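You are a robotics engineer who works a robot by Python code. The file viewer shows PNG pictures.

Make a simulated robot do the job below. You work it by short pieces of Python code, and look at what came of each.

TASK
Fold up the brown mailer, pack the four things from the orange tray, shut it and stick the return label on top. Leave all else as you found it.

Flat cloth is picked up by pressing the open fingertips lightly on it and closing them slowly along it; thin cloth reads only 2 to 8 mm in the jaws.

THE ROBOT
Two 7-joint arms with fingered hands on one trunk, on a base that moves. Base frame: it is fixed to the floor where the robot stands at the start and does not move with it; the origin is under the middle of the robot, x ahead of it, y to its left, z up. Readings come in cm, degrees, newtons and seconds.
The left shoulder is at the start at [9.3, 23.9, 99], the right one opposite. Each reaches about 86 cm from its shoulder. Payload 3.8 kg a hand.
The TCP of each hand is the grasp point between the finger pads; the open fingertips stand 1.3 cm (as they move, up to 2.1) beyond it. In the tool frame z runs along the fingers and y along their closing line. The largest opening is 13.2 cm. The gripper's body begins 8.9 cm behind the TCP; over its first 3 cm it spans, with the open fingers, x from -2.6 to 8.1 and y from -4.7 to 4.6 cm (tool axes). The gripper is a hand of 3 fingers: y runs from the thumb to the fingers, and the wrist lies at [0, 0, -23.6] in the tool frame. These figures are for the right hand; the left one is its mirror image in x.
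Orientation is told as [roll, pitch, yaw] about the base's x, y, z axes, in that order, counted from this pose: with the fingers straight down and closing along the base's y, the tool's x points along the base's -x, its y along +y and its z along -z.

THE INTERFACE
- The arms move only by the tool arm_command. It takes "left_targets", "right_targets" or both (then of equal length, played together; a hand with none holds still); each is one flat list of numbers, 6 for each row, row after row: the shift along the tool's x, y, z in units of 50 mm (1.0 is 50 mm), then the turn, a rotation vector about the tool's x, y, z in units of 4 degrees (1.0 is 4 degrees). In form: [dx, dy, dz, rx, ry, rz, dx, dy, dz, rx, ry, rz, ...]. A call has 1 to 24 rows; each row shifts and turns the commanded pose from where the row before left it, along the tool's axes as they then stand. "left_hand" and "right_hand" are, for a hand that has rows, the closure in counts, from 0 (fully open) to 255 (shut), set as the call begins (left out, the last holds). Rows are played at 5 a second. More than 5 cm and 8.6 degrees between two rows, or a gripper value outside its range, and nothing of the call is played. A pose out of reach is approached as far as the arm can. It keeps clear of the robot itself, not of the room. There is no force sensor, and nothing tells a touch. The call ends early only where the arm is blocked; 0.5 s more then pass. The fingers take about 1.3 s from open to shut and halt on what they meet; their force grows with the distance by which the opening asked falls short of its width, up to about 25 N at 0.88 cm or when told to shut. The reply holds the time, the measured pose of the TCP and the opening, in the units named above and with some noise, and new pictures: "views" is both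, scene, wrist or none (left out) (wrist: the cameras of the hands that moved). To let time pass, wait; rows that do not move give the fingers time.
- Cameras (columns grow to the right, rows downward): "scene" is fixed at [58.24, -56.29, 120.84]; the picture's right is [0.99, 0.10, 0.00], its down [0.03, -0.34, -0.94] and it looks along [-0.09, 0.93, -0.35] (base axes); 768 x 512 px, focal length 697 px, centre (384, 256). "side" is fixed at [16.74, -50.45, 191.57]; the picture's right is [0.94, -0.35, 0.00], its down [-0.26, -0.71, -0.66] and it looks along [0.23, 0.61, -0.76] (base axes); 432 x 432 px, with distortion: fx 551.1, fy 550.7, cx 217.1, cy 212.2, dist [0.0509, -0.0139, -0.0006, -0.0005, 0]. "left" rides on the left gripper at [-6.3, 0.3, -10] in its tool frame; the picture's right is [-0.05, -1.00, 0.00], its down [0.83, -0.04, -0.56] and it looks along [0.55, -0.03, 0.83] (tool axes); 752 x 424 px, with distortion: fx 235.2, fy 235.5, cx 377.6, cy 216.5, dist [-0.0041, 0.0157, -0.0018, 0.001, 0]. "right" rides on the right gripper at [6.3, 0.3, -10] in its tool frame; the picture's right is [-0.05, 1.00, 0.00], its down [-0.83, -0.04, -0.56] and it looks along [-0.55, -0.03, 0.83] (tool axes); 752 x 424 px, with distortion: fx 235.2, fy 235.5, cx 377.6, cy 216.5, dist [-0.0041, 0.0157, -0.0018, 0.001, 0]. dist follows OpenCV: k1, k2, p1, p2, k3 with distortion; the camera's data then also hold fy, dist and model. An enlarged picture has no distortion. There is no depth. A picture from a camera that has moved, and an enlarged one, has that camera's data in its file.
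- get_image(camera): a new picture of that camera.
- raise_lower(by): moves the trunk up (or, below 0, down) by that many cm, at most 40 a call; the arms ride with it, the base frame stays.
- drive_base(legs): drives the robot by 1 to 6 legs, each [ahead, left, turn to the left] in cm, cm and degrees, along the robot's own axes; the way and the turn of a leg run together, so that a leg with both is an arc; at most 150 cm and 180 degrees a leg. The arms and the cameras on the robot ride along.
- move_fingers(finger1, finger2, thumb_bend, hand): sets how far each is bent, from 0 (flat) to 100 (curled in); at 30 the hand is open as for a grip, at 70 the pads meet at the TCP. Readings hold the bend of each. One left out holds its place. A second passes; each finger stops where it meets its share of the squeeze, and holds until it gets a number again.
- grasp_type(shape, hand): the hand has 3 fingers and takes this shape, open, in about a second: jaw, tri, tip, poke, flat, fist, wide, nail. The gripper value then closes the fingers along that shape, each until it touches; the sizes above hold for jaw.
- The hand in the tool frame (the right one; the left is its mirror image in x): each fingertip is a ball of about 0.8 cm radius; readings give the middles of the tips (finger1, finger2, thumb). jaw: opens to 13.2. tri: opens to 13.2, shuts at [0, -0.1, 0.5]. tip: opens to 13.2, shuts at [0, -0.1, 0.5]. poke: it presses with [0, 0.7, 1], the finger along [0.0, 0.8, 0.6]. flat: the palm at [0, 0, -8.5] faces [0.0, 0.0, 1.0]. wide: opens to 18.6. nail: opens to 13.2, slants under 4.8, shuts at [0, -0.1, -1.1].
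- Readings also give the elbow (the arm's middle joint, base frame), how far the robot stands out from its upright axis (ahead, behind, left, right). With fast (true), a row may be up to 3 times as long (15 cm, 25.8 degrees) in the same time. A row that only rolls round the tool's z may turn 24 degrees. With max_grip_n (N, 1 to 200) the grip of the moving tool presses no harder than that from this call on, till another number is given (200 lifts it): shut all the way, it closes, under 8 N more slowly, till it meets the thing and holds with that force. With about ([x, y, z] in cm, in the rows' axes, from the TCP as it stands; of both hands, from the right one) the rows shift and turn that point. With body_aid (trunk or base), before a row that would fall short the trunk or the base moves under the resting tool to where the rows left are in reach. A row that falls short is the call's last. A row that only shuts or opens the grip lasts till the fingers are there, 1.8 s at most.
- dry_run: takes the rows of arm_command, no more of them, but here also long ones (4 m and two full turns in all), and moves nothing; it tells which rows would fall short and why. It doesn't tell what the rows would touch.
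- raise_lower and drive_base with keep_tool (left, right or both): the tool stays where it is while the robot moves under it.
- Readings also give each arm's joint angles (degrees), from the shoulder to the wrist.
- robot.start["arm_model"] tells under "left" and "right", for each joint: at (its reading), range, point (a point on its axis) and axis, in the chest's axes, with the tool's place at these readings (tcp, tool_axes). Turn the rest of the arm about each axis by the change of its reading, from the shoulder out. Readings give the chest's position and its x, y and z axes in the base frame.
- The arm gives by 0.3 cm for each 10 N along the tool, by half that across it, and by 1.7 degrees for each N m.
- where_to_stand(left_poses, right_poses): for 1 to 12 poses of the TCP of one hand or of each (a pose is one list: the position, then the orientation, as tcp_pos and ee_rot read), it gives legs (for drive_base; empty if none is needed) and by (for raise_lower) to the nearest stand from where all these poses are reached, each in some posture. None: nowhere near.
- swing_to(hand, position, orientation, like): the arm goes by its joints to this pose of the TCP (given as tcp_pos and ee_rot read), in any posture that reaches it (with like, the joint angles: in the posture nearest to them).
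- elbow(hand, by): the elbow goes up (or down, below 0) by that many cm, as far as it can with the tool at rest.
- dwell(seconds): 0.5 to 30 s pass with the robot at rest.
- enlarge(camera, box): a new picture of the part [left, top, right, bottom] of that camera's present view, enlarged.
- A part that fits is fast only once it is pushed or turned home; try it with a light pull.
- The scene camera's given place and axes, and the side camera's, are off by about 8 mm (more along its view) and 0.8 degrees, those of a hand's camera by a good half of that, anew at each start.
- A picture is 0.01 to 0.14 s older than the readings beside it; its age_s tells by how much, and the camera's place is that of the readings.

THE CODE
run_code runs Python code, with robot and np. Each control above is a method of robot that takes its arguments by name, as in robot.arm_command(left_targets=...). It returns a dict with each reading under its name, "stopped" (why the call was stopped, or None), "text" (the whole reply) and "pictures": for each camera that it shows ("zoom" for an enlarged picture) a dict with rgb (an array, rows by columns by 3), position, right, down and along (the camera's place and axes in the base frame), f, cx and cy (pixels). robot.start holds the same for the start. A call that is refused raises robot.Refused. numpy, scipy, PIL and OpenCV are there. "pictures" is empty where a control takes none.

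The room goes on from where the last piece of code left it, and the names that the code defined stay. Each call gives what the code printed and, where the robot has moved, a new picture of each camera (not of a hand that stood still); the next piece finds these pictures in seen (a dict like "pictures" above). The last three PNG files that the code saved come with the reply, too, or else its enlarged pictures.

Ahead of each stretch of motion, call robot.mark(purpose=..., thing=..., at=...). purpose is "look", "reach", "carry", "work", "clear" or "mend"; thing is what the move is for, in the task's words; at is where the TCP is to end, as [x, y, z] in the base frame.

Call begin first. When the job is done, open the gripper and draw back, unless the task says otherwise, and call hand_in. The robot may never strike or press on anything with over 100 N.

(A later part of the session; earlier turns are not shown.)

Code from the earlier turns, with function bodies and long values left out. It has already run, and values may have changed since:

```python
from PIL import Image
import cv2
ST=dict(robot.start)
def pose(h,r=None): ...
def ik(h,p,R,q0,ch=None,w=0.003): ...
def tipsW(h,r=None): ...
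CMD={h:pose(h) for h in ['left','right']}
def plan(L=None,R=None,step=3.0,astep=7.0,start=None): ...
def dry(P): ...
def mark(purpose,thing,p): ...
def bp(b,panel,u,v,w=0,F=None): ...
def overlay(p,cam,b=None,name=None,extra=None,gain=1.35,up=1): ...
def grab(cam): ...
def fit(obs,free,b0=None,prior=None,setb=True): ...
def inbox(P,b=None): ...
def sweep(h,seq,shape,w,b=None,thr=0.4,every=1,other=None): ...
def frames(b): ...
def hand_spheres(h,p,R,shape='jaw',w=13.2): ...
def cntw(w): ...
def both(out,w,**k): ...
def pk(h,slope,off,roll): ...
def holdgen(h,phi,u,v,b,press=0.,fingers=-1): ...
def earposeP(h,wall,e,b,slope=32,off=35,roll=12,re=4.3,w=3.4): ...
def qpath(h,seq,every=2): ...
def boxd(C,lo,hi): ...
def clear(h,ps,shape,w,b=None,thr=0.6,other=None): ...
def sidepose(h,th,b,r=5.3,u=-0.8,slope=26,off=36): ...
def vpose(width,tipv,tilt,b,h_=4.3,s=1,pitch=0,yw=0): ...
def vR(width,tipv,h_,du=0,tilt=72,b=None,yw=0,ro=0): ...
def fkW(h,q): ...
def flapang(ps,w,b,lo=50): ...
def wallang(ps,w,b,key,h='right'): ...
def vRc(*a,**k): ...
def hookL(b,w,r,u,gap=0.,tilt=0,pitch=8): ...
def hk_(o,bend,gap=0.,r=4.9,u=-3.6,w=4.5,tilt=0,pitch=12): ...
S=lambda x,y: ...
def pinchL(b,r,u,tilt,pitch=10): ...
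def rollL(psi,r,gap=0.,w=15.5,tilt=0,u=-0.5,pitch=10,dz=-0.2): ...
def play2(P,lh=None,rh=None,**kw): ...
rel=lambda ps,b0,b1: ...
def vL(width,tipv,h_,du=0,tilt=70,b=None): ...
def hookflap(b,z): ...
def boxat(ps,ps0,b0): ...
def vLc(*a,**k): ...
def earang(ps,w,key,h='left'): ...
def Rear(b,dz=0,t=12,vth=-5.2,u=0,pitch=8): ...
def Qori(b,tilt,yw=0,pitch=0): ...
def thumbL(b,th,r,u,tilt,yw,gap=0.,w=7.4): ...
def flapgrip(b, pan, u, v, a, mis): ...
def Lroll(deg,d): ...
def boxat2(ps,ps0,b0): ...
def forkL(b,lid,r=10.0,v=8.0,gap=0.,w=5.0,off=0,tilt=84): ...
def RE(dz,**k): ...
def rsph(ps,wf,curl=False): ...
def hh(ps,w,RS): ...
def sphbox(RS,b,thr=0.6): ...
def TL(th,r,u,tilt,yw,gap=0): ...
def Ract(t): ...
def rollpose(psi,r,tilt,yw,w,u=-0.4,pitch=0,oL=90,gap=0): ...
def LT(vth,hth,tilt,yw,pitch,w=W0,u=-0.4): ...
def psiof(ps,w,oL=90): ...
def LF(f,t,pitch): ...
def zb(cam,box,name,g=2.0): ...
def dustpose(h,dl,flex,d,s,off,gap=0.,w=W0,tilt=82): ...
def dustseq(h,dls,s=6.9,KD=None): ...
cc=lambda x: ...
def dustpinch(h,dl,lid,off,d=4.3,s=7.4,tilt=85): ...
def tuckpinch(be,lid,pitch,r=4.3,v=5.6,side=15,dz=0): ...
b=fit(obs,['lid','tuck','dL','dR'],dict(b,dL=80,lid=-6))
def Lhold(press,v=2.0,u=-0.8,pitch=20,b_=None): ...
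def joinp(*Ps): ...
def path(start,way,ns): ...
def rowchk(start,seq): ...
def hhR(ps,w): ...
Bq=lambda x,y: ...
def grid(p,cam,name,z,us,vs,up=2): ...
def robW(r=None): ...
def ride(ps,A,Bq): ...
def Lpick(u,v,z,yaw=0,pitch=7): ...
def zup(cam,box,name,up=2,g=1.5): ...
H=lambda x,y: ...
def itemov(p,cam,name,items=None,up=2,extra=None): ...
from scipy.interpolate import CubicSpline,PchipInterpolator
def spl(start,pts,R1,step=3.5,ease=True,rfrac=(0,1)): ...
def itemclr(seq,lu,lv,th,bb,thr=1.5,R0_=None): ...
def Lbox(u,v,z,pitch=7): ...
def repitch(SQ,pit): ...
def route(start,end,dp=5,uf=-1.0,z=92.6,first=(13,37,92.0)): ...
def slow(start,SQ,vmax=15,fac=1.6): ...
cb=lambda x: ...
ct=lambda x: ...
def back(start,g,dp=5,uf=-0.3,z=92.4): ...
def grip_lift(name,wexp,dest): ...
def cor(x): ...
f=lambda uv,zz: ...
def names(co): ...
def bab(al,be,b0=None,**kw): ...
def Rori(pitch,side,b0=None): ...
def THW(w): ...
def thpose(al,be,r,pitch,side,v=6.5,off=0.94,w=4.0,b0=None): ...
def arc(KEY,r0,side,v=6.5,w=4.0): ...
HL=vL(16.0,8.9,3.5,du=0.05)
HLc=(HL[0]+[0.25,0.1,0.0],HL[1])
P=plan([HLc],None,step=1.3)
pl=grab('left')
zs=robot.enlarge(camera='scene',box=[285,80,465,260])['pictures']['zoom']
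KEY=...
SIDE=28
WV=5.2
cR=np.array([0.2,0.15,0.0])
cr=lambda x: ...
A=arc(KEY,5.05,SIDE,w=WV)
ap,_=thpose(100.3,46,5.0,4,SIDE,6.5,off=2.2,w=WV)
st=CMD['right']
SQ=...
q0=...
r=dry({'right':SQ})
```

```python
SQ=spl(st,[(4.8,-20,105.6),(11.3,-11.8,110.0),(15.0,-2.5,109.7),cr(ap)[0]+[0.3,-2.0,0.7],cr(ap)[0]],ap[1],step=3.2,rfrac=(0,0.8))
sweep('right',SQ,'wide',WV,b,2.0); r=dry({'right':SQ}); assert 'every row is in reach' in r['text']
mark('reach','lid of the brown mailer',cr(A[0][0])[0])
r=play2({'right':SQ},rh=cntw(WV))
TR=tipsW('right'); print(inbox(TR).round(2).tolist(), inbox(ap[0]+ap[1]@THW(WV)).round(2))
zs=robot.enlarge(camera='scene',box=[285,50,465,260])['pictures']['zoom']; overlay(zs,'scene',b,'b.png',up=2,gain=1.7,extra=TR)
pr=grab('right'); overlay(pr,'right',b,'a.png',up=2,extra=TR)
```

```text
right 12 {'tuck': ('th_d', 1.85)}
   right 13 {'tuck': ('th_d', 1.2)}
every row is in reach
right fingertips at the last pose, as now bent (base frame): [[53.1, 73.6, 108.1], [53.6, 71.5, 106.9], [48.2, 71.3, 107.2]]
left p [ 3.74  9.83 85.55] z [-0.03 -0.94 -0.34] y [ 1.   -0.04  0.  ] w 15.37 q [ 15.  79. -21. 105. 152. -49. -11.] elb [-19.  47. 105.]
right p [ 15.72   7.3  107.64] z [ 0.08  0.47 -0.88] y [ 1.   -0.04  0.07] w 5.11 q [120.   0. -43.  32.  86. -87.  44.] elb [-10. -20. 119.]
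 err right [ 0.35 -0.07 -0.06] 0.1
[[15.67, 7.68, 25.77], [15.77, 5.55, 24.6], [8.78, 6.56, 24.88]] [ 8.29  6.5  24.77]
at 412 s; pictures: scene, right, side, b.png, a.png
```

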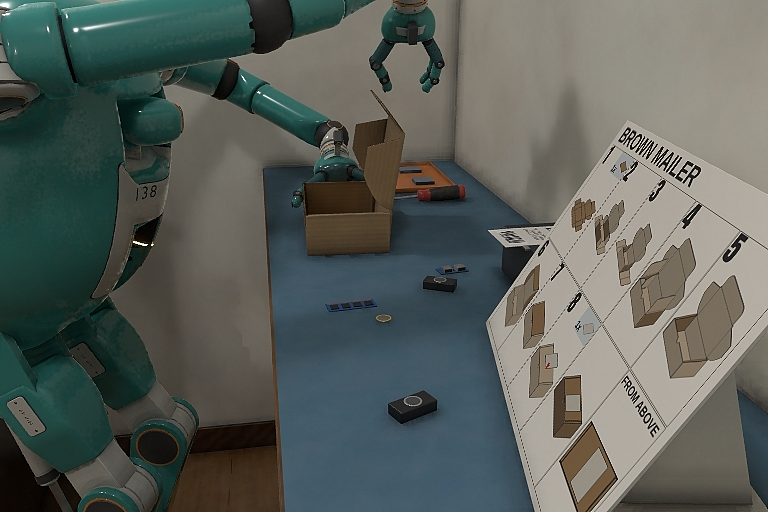

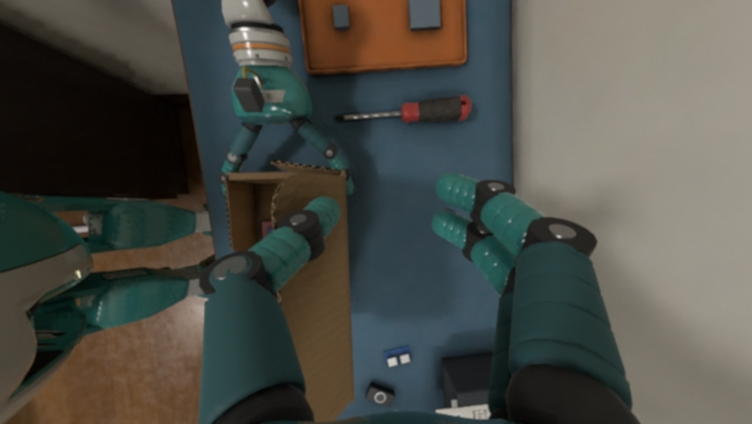

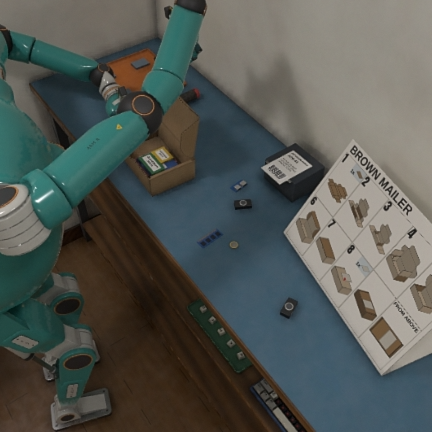

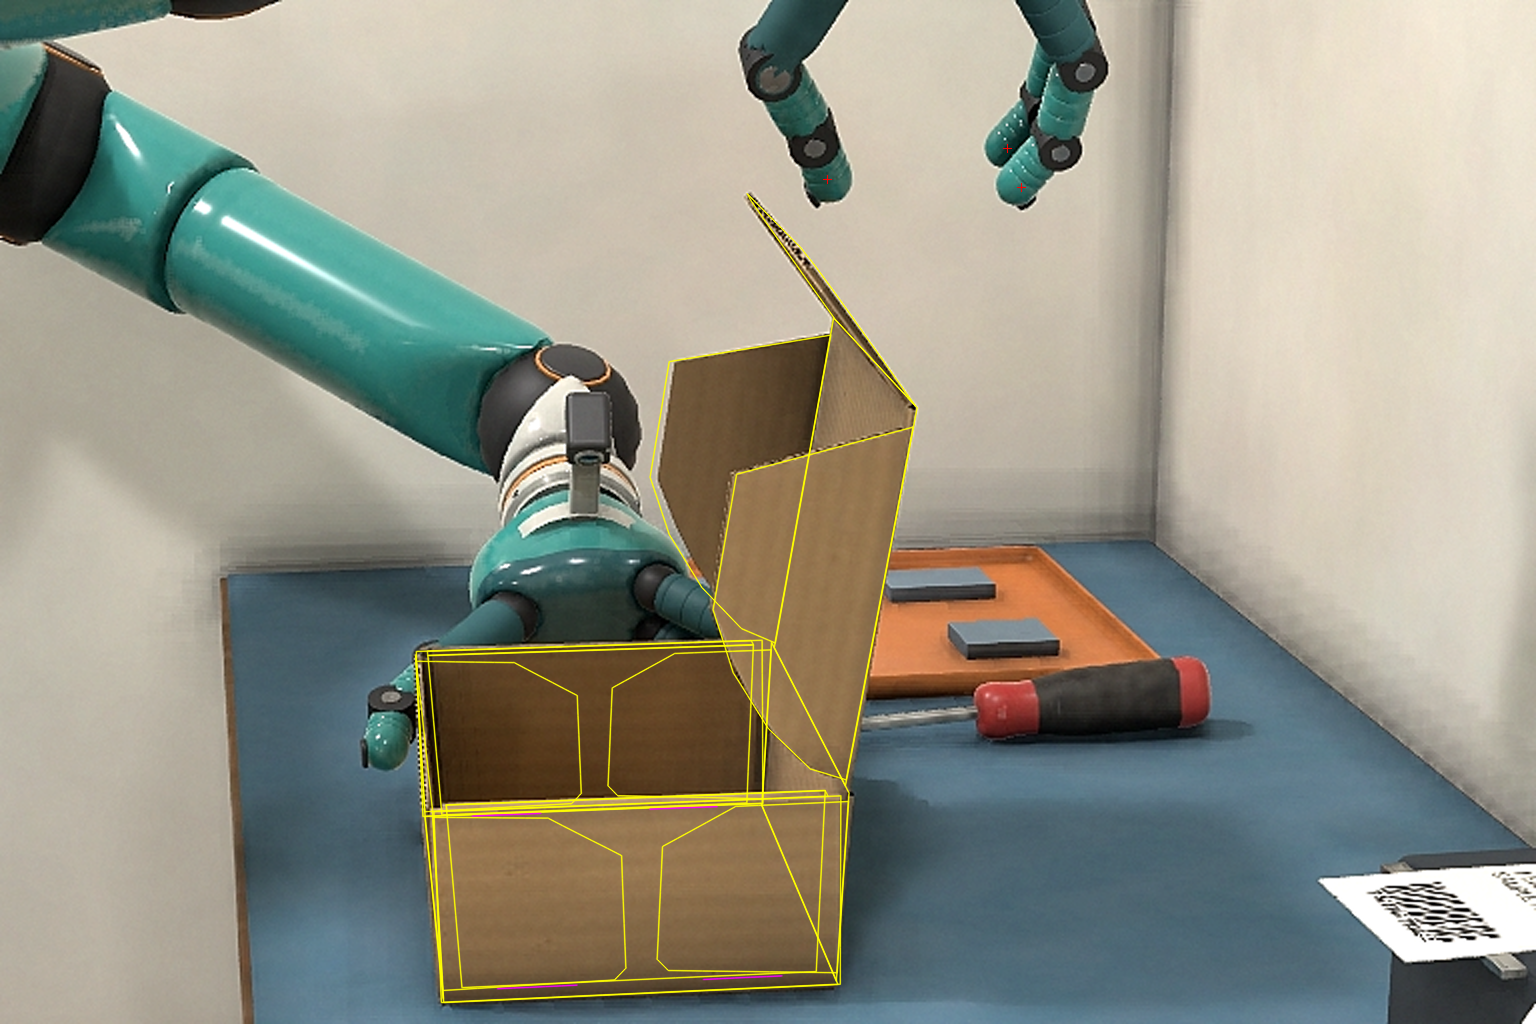

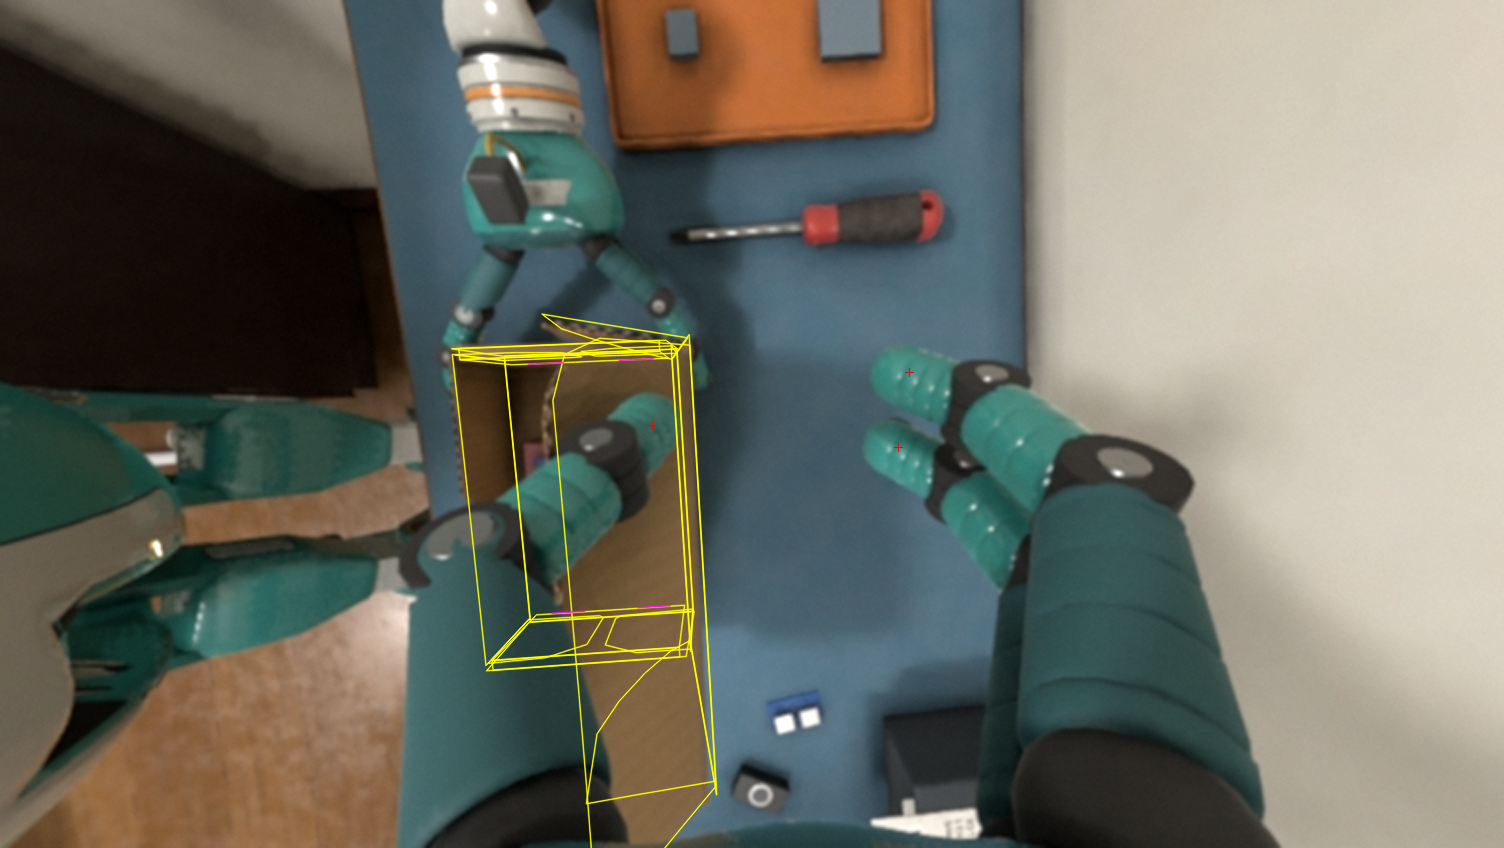

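```python
def dense(KEY,r0,side,w,v=6.5,n=400):
    s=np.linspace(0,len(KEY)-1,n); K=PchipInterpolator(np.arange(len(KEY)),KEY)(s); return K,arc(K,r0,side,v,w)
KD,AD=dense(KEY,5.05,SIDE,WV)
def seg(a0,a1,step=0.9,comp=np.zeros(3),KD_=None,AD_=None):
    K=KD if KD_ is None else KD_; A_=AD if AD_ is None else AD_
    i0=int(np.argmin(abs(K[:,0]-a0))); i1=int(np.argmin(abs(K[:,0]-a1)))
    Pn=np.array([A_[i][0][0] for i in range(i0,i1+1)]); L=np.r_[0,np.cumsum(np.linalg.norm(np.diff(Pn,axis=0),axis=1))]
    n=int(np.ceil(L[-1]/step)); ii=[i0+int(np.argmin(abs(L-x))) for x in np.linspace(0,L[-1],n+1)[1:]]
    return [(A_[i][0][0]+comp,A_[i][0][1]) for i in ii],A_[i1][1]
def look(bb,box=[285,90,445,260],lbox=None):
    TR=tipsW('right'); print('thumb',inbox(TR[2]).round(2),'f',inbox(TR[:2]).round(2).tolist())
    zs=robot.enlarge(camera='scene',box=box)['pictures']['zoom']; overlay(zs,'scene',bb,'a.png',up=2,gain=1.7,extra=TR)
    Image.fromarray(cv2.resize(np.clip(np.asarray(zs['rgb'])*1.7,0,255).astype(np.uint8),None,fx=2,fy=2,interpolation=cv2.INTER_CUBIC)).save('b.png')
    zl=zup('left',lbox or [0,0,752,424],'c.png',up=2,g=1.6); return zs,zl
c0=np.array([-0.15,0.05,0])
S1,bb=seg(100.3,74,0.95,c0)
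S0=plan(None,[(AD[0][0][0]+c0,AD[0][0][1])],step=0.8)['right']
mark('work','lid of the brown mailer',S1[-1][0])
r=play2({'right':S0+S1}); print('want',inbox(S1[-1][0]-c0+S1[-1][1]@THW(WV)).round(2))
zs,zl=look(bb)
```

```text
left p [ 3.73  9.83 85.55] z [-0.04 -0.94 -0.34] y [ 1.   -0.04  0.  ] w 15.34 q [ 15.  79. -21. 105. 152. -49. -11.] elb [-19.  47. 105.]
right p [  5.76   7.44 105.01] z [ 0.23  0.46 -0.86] y [ 0.97 -0.04  0.23] w 5.14 q [106.  14. -49.  86.  76. -84.  75.] elb [ -9. -29. 113.]
 err right [-0.12 -0.15  0.19] 0.3
want [-0.69  6.5  21.34]
thumb [-1.04  6.36 21.67] f [[5.62, 7.45, 23.7], [5.9, 5.32, 22.56]]
at 414 s; pictures: scene, right, side, a.png, b.png, c.png
```

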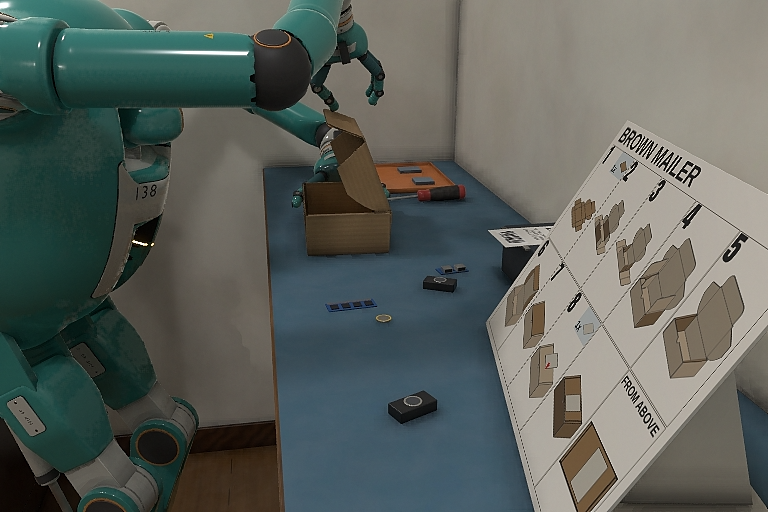

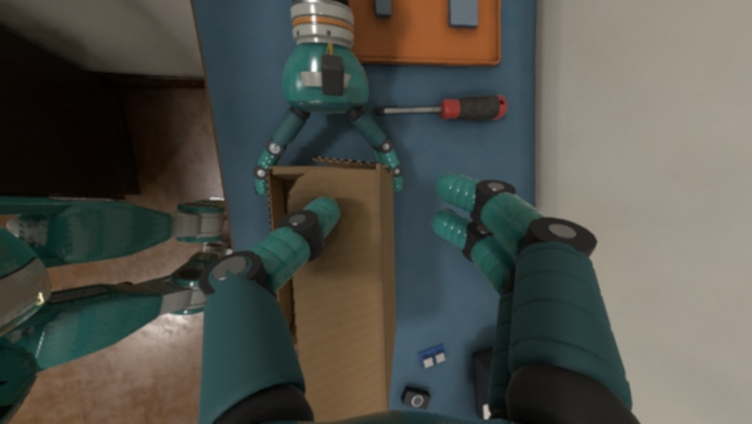

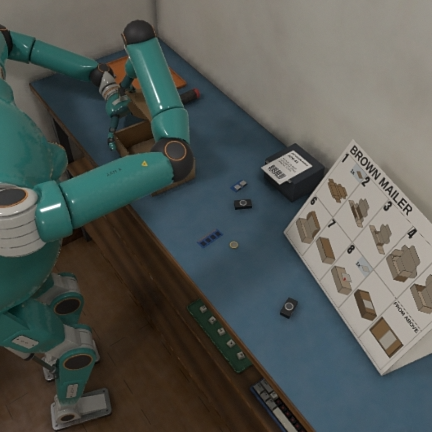

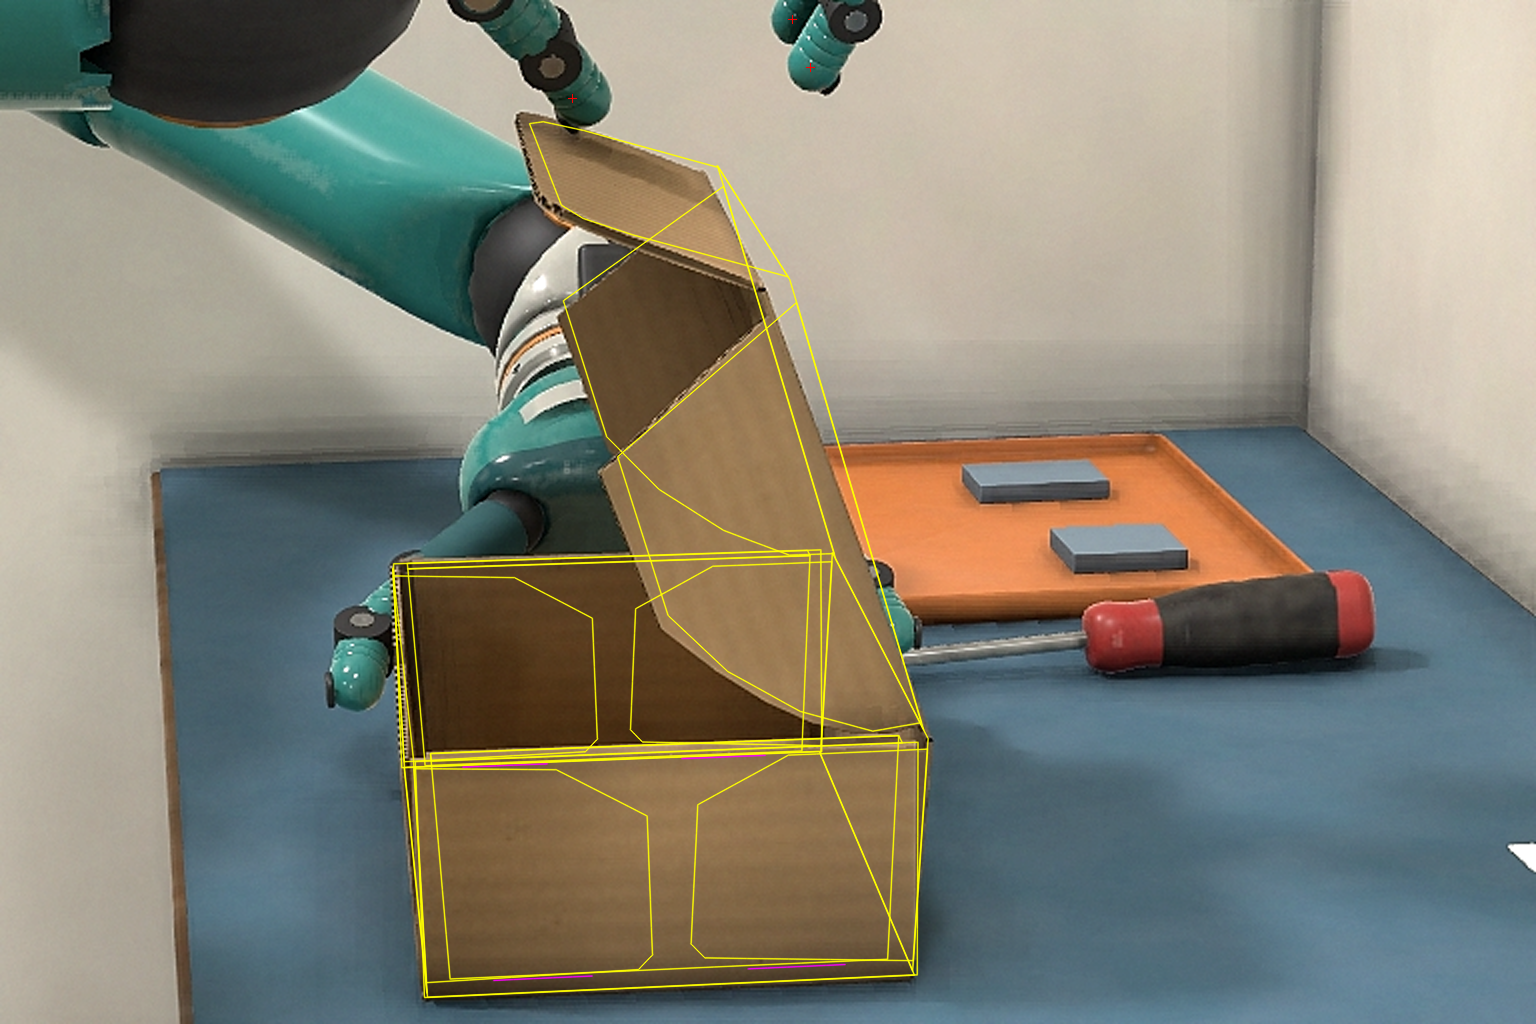

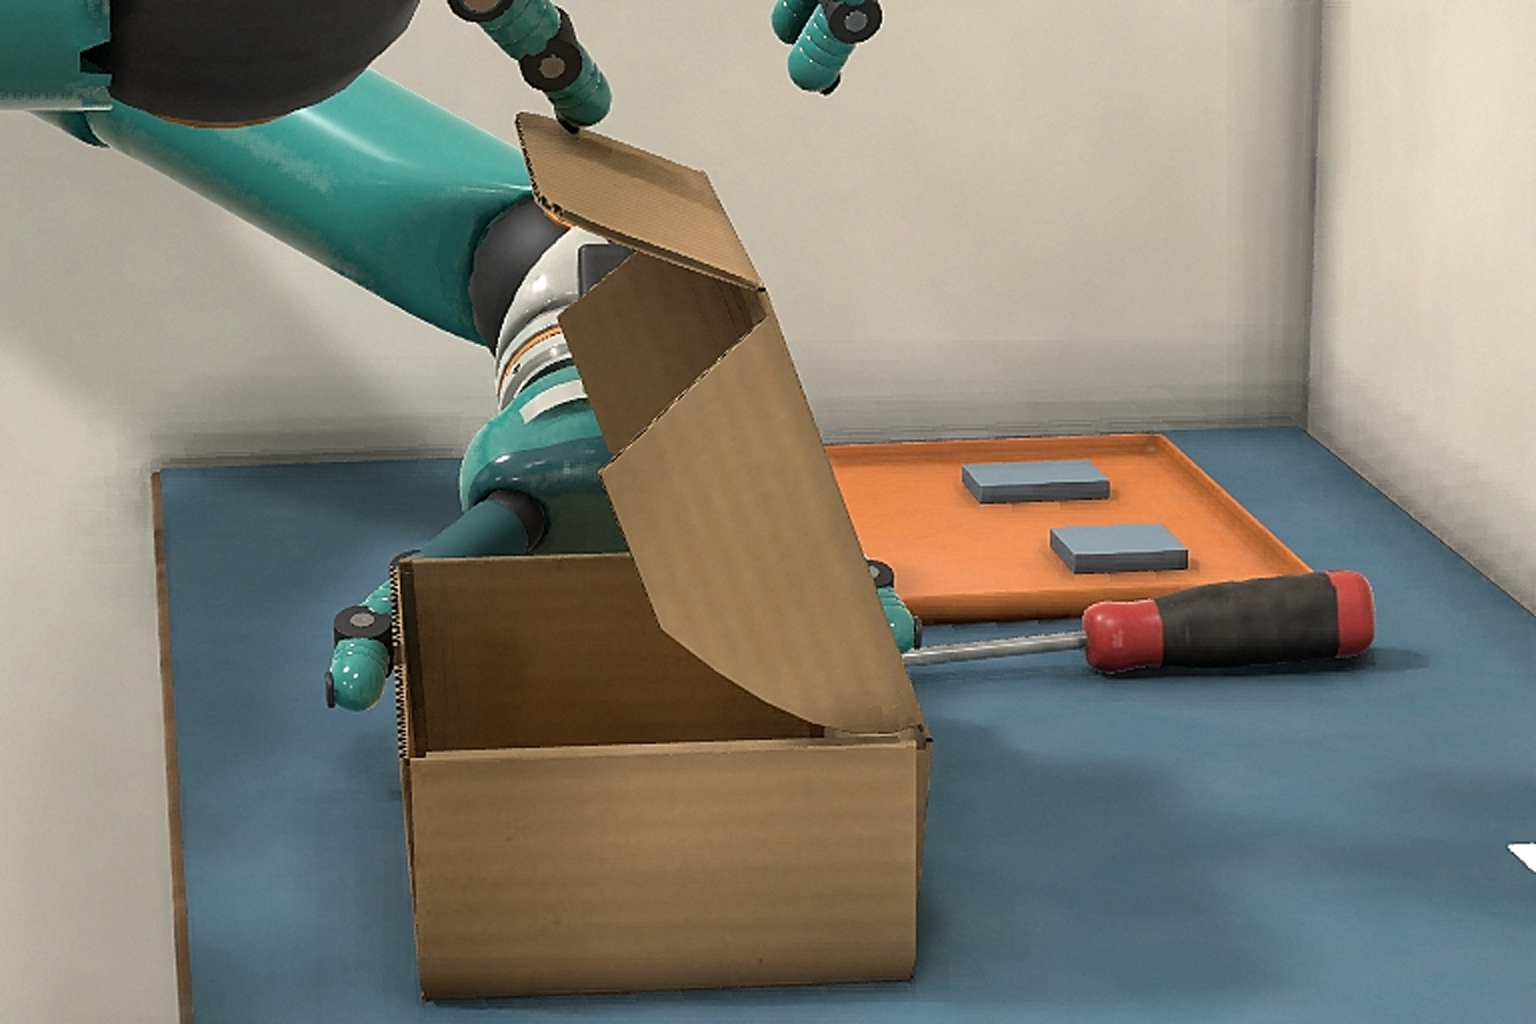

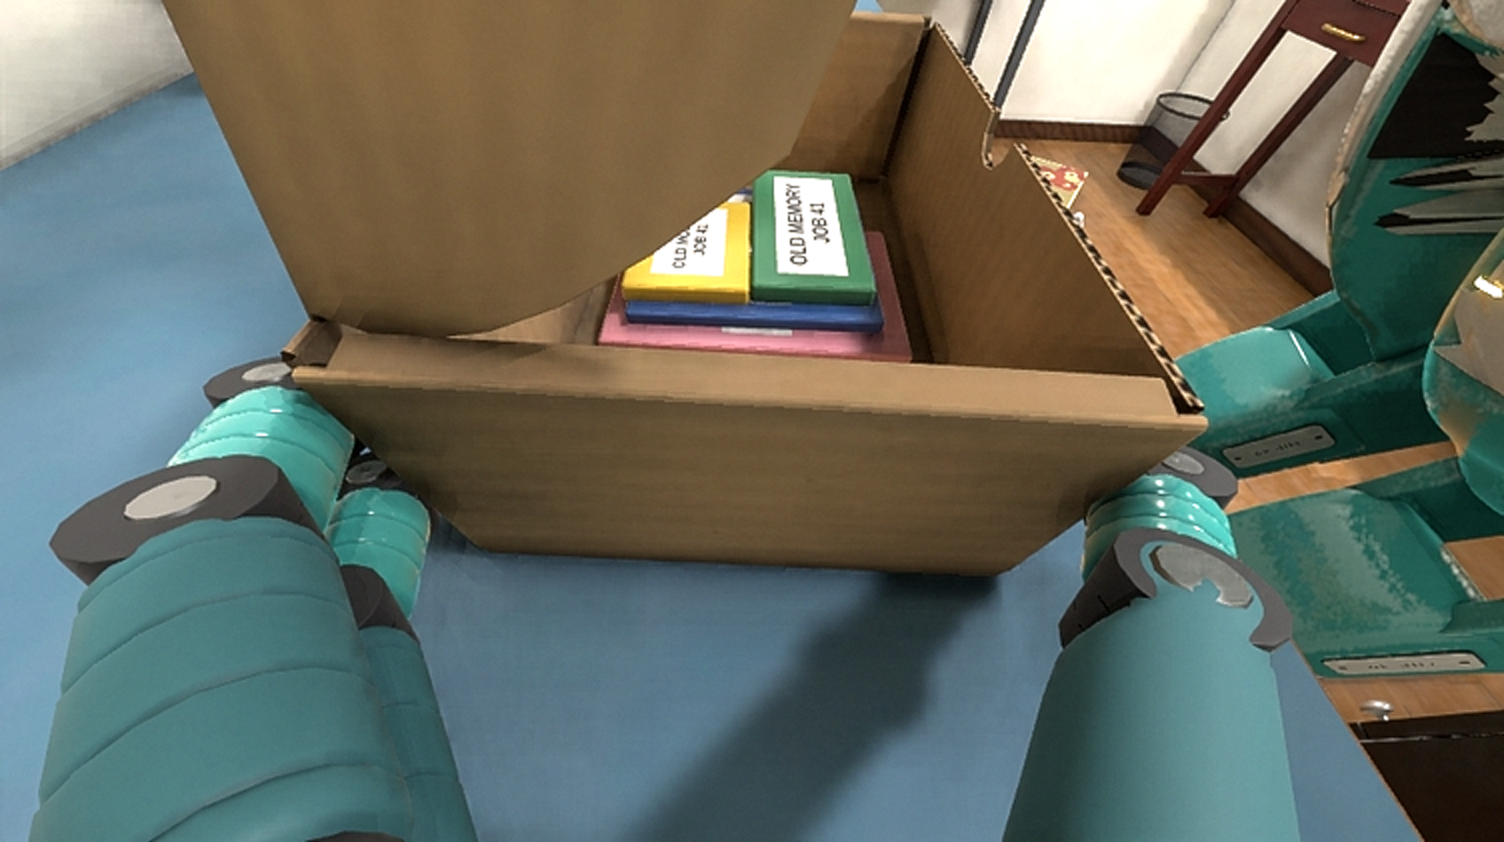

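```python
def Z2(uv): return (np.array(uv,float)+.5)/2-.5
def fitab(zs,crR,crL=None,tipR=None,tipL=None,hingeR=None,bb0=None):
    obs=[(zs,'scene','lid',(26.35,-9.65,0),Z2(crR))]; free=['lid']
    if crL is not None: obs.append((zs,'scene','lid',(26.35,9.65,0),Z2(crL)))
    if tipR is not None: obs.append((zs,'scene','tuck',(32.4,-7.4,0),Z2(tipR)))
    if tipL is not None: obs.append((zs,'scene','tuck',(32.4,7.4,0),Z2(tipL)))
    if tipR is not None or tipL is not None: free.append('tuck')
    if hingeR is not None: obs.append((zs,'scene','B',(13.4,-10.5,0),Z2(hingeR))); free.append('B')
    bf=fit(obs,free,bb0,setb=False); Fm=frames(bf)['tuck']; th=(tipsW('right')[2]-Fm[:3,3])@Fm[:3,:3]
    print('alpha',round(180-bf['lid']-bf['B'],1),'beta',round(bf['tuck'],1),'thumb r,v,w',(th-[26.35,0,0]).round(2),'tip',inbox(bp(bf,'tuck',32.4,0,-0.14),b).round(2)); return bf
bf=fitab(zs,(763,290),(706,173),(536,200),(517,117),(929,741),bb)
z=zup('left',[130,110,330,200],'a.png',up=2,g=1.8)
z=zup('scene',[355,190,400,225],'b.png',up=2,g=1.8)
```

```text
{'lid': np.float64(23.16), 'tuck': np.float64(51.05), 'B': np.float64(85.94)} res cm [0.14 0.24 0.2  0.11 0.08]
alpha 70.9 beta 51.0 thumb r,v,w [ 4.67  6.36 -1.24] tip [-2.71  0.   21.11]
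at 414 s; pictures: a.png, b.png
```

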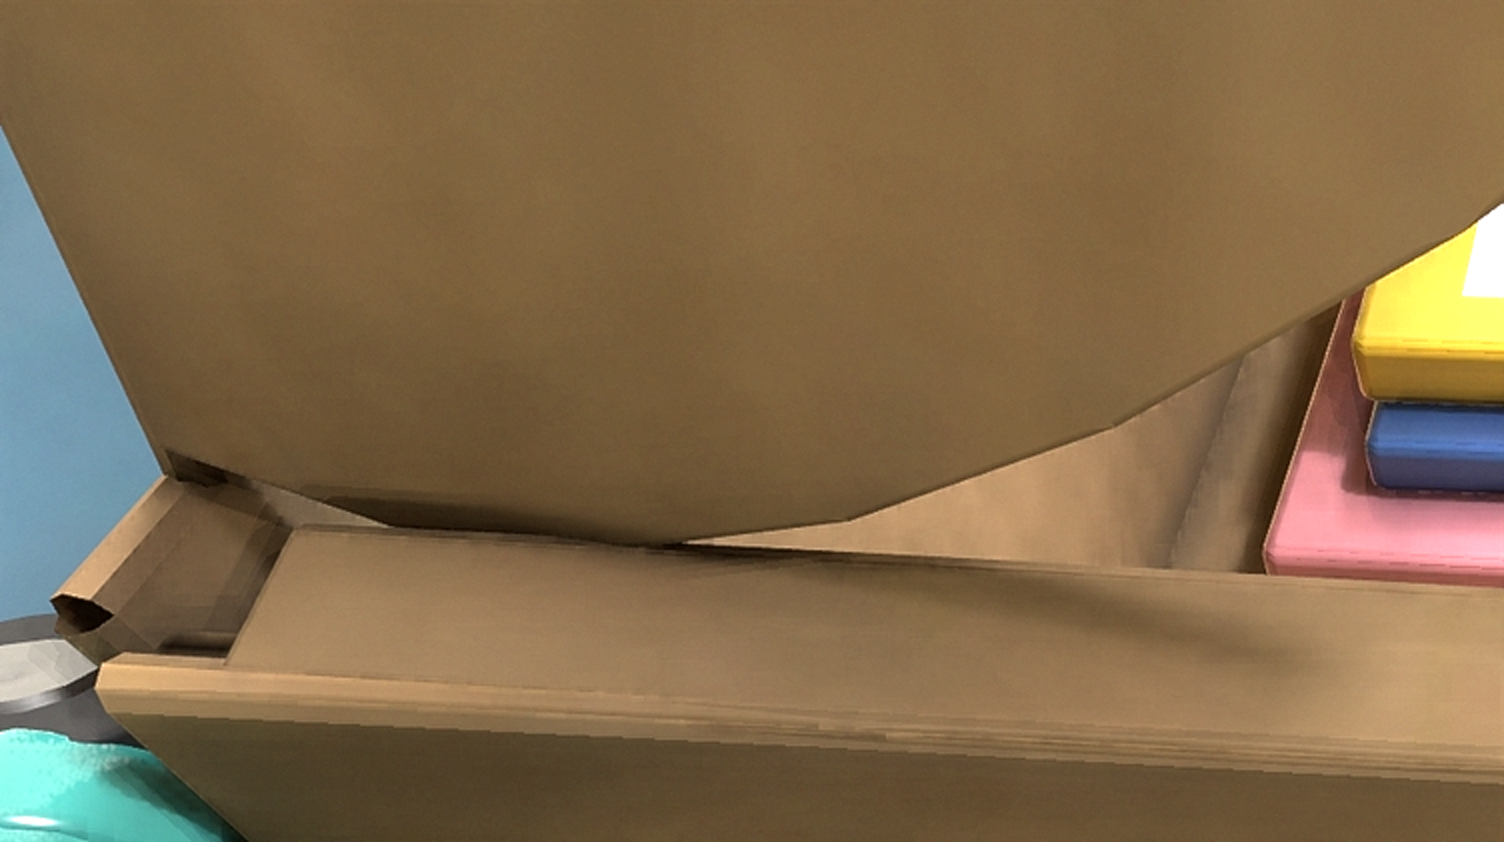

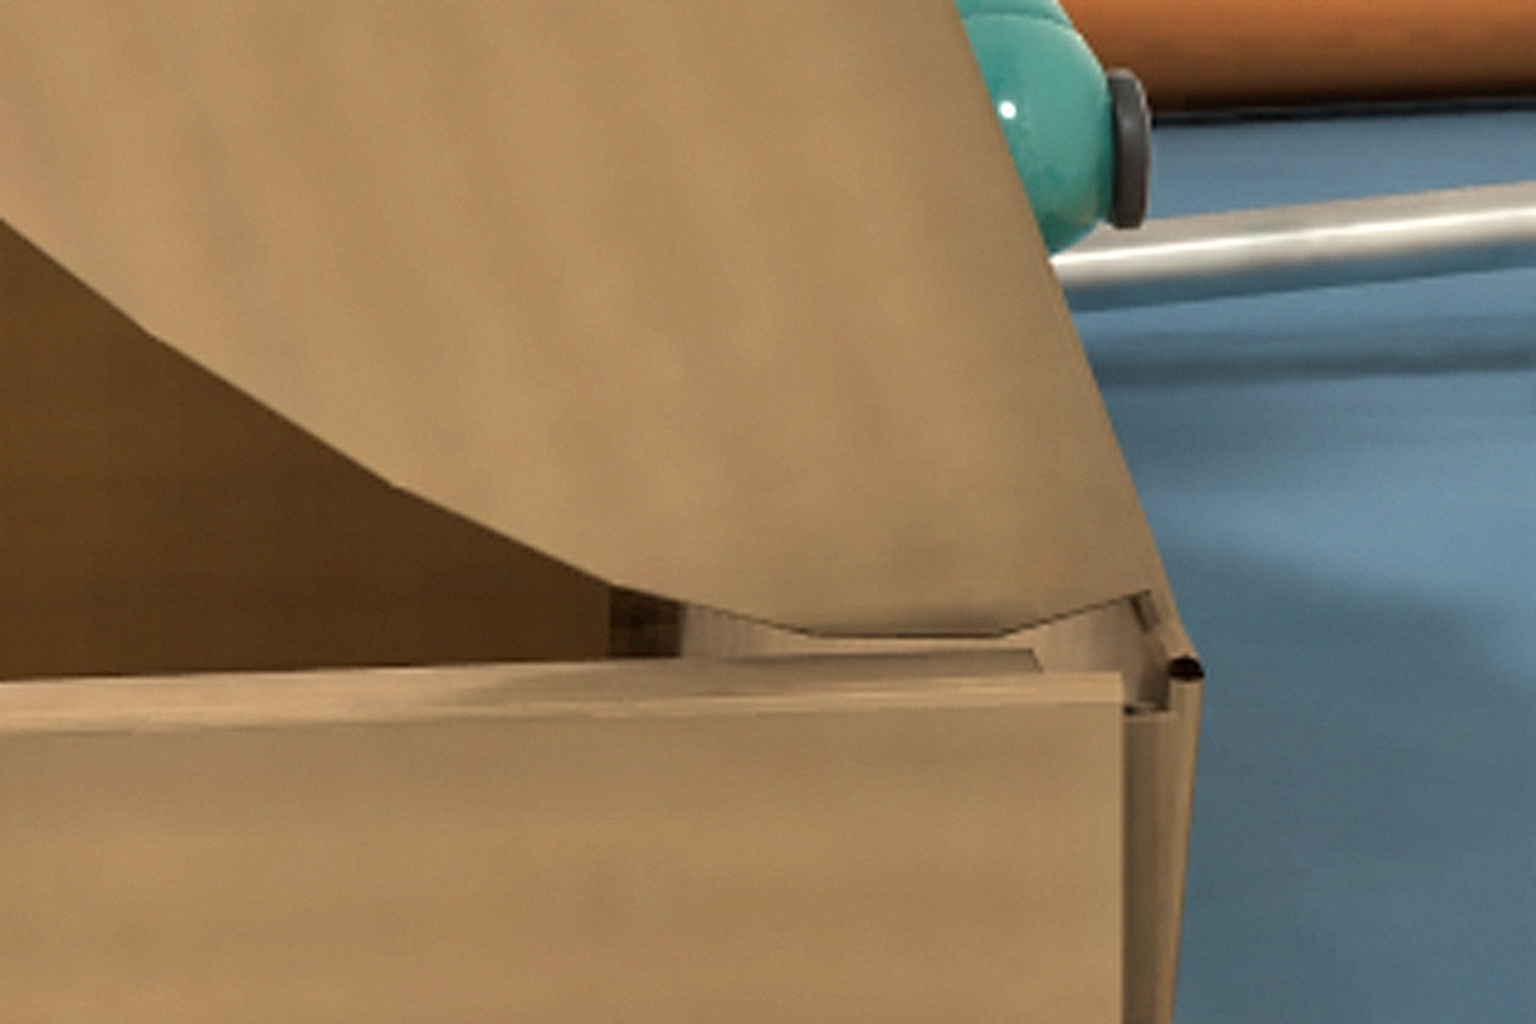

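```python
c0=np.array([0.2,0.15,-0.1])
S1,bb=seg(74,64,0.6,c0)
mark('work','lid of the brown mailer',S1[-1][0])
r=play2({'right':S1}); print('want',inbox(S1[-1][0]-c0+S1[-1][1]@THW(WV)).round(2))
zs,zl=look(bb,lbox=[130,110,330,200])
z=zup('scene',[355,190,400,225],'a.png',up=2,g=1.8)
```

```text
left p [ 3.74  9.84 85.55] z [-0.04 -0.94 -0.34] y [ 1.   -0.04  0.  ] w 15.33 q [ 15.  79. -21. 105. 152. -49. -11.] elb [-19.  47. 105.]
right p [  3.78   7.85 103.18] z [ 0.28  0.46 -0.85] y [ 0.96 -0.04  0.29] w 5.09 q [103.  14. -52.  94.  71. -83.  80.] elb [ -8. -30. 112.]
 err right [-0.03  0.06  0.16] 0.4
want [-3.01  6.5  19.41]
thumb [-2.77  6.64 19.62] f [[3.57, 7.79, 22.06], [3.93, 5.65, 20.95]]
at 416 s; pictures: scene, right, side, b.png, c.png, a.png
```

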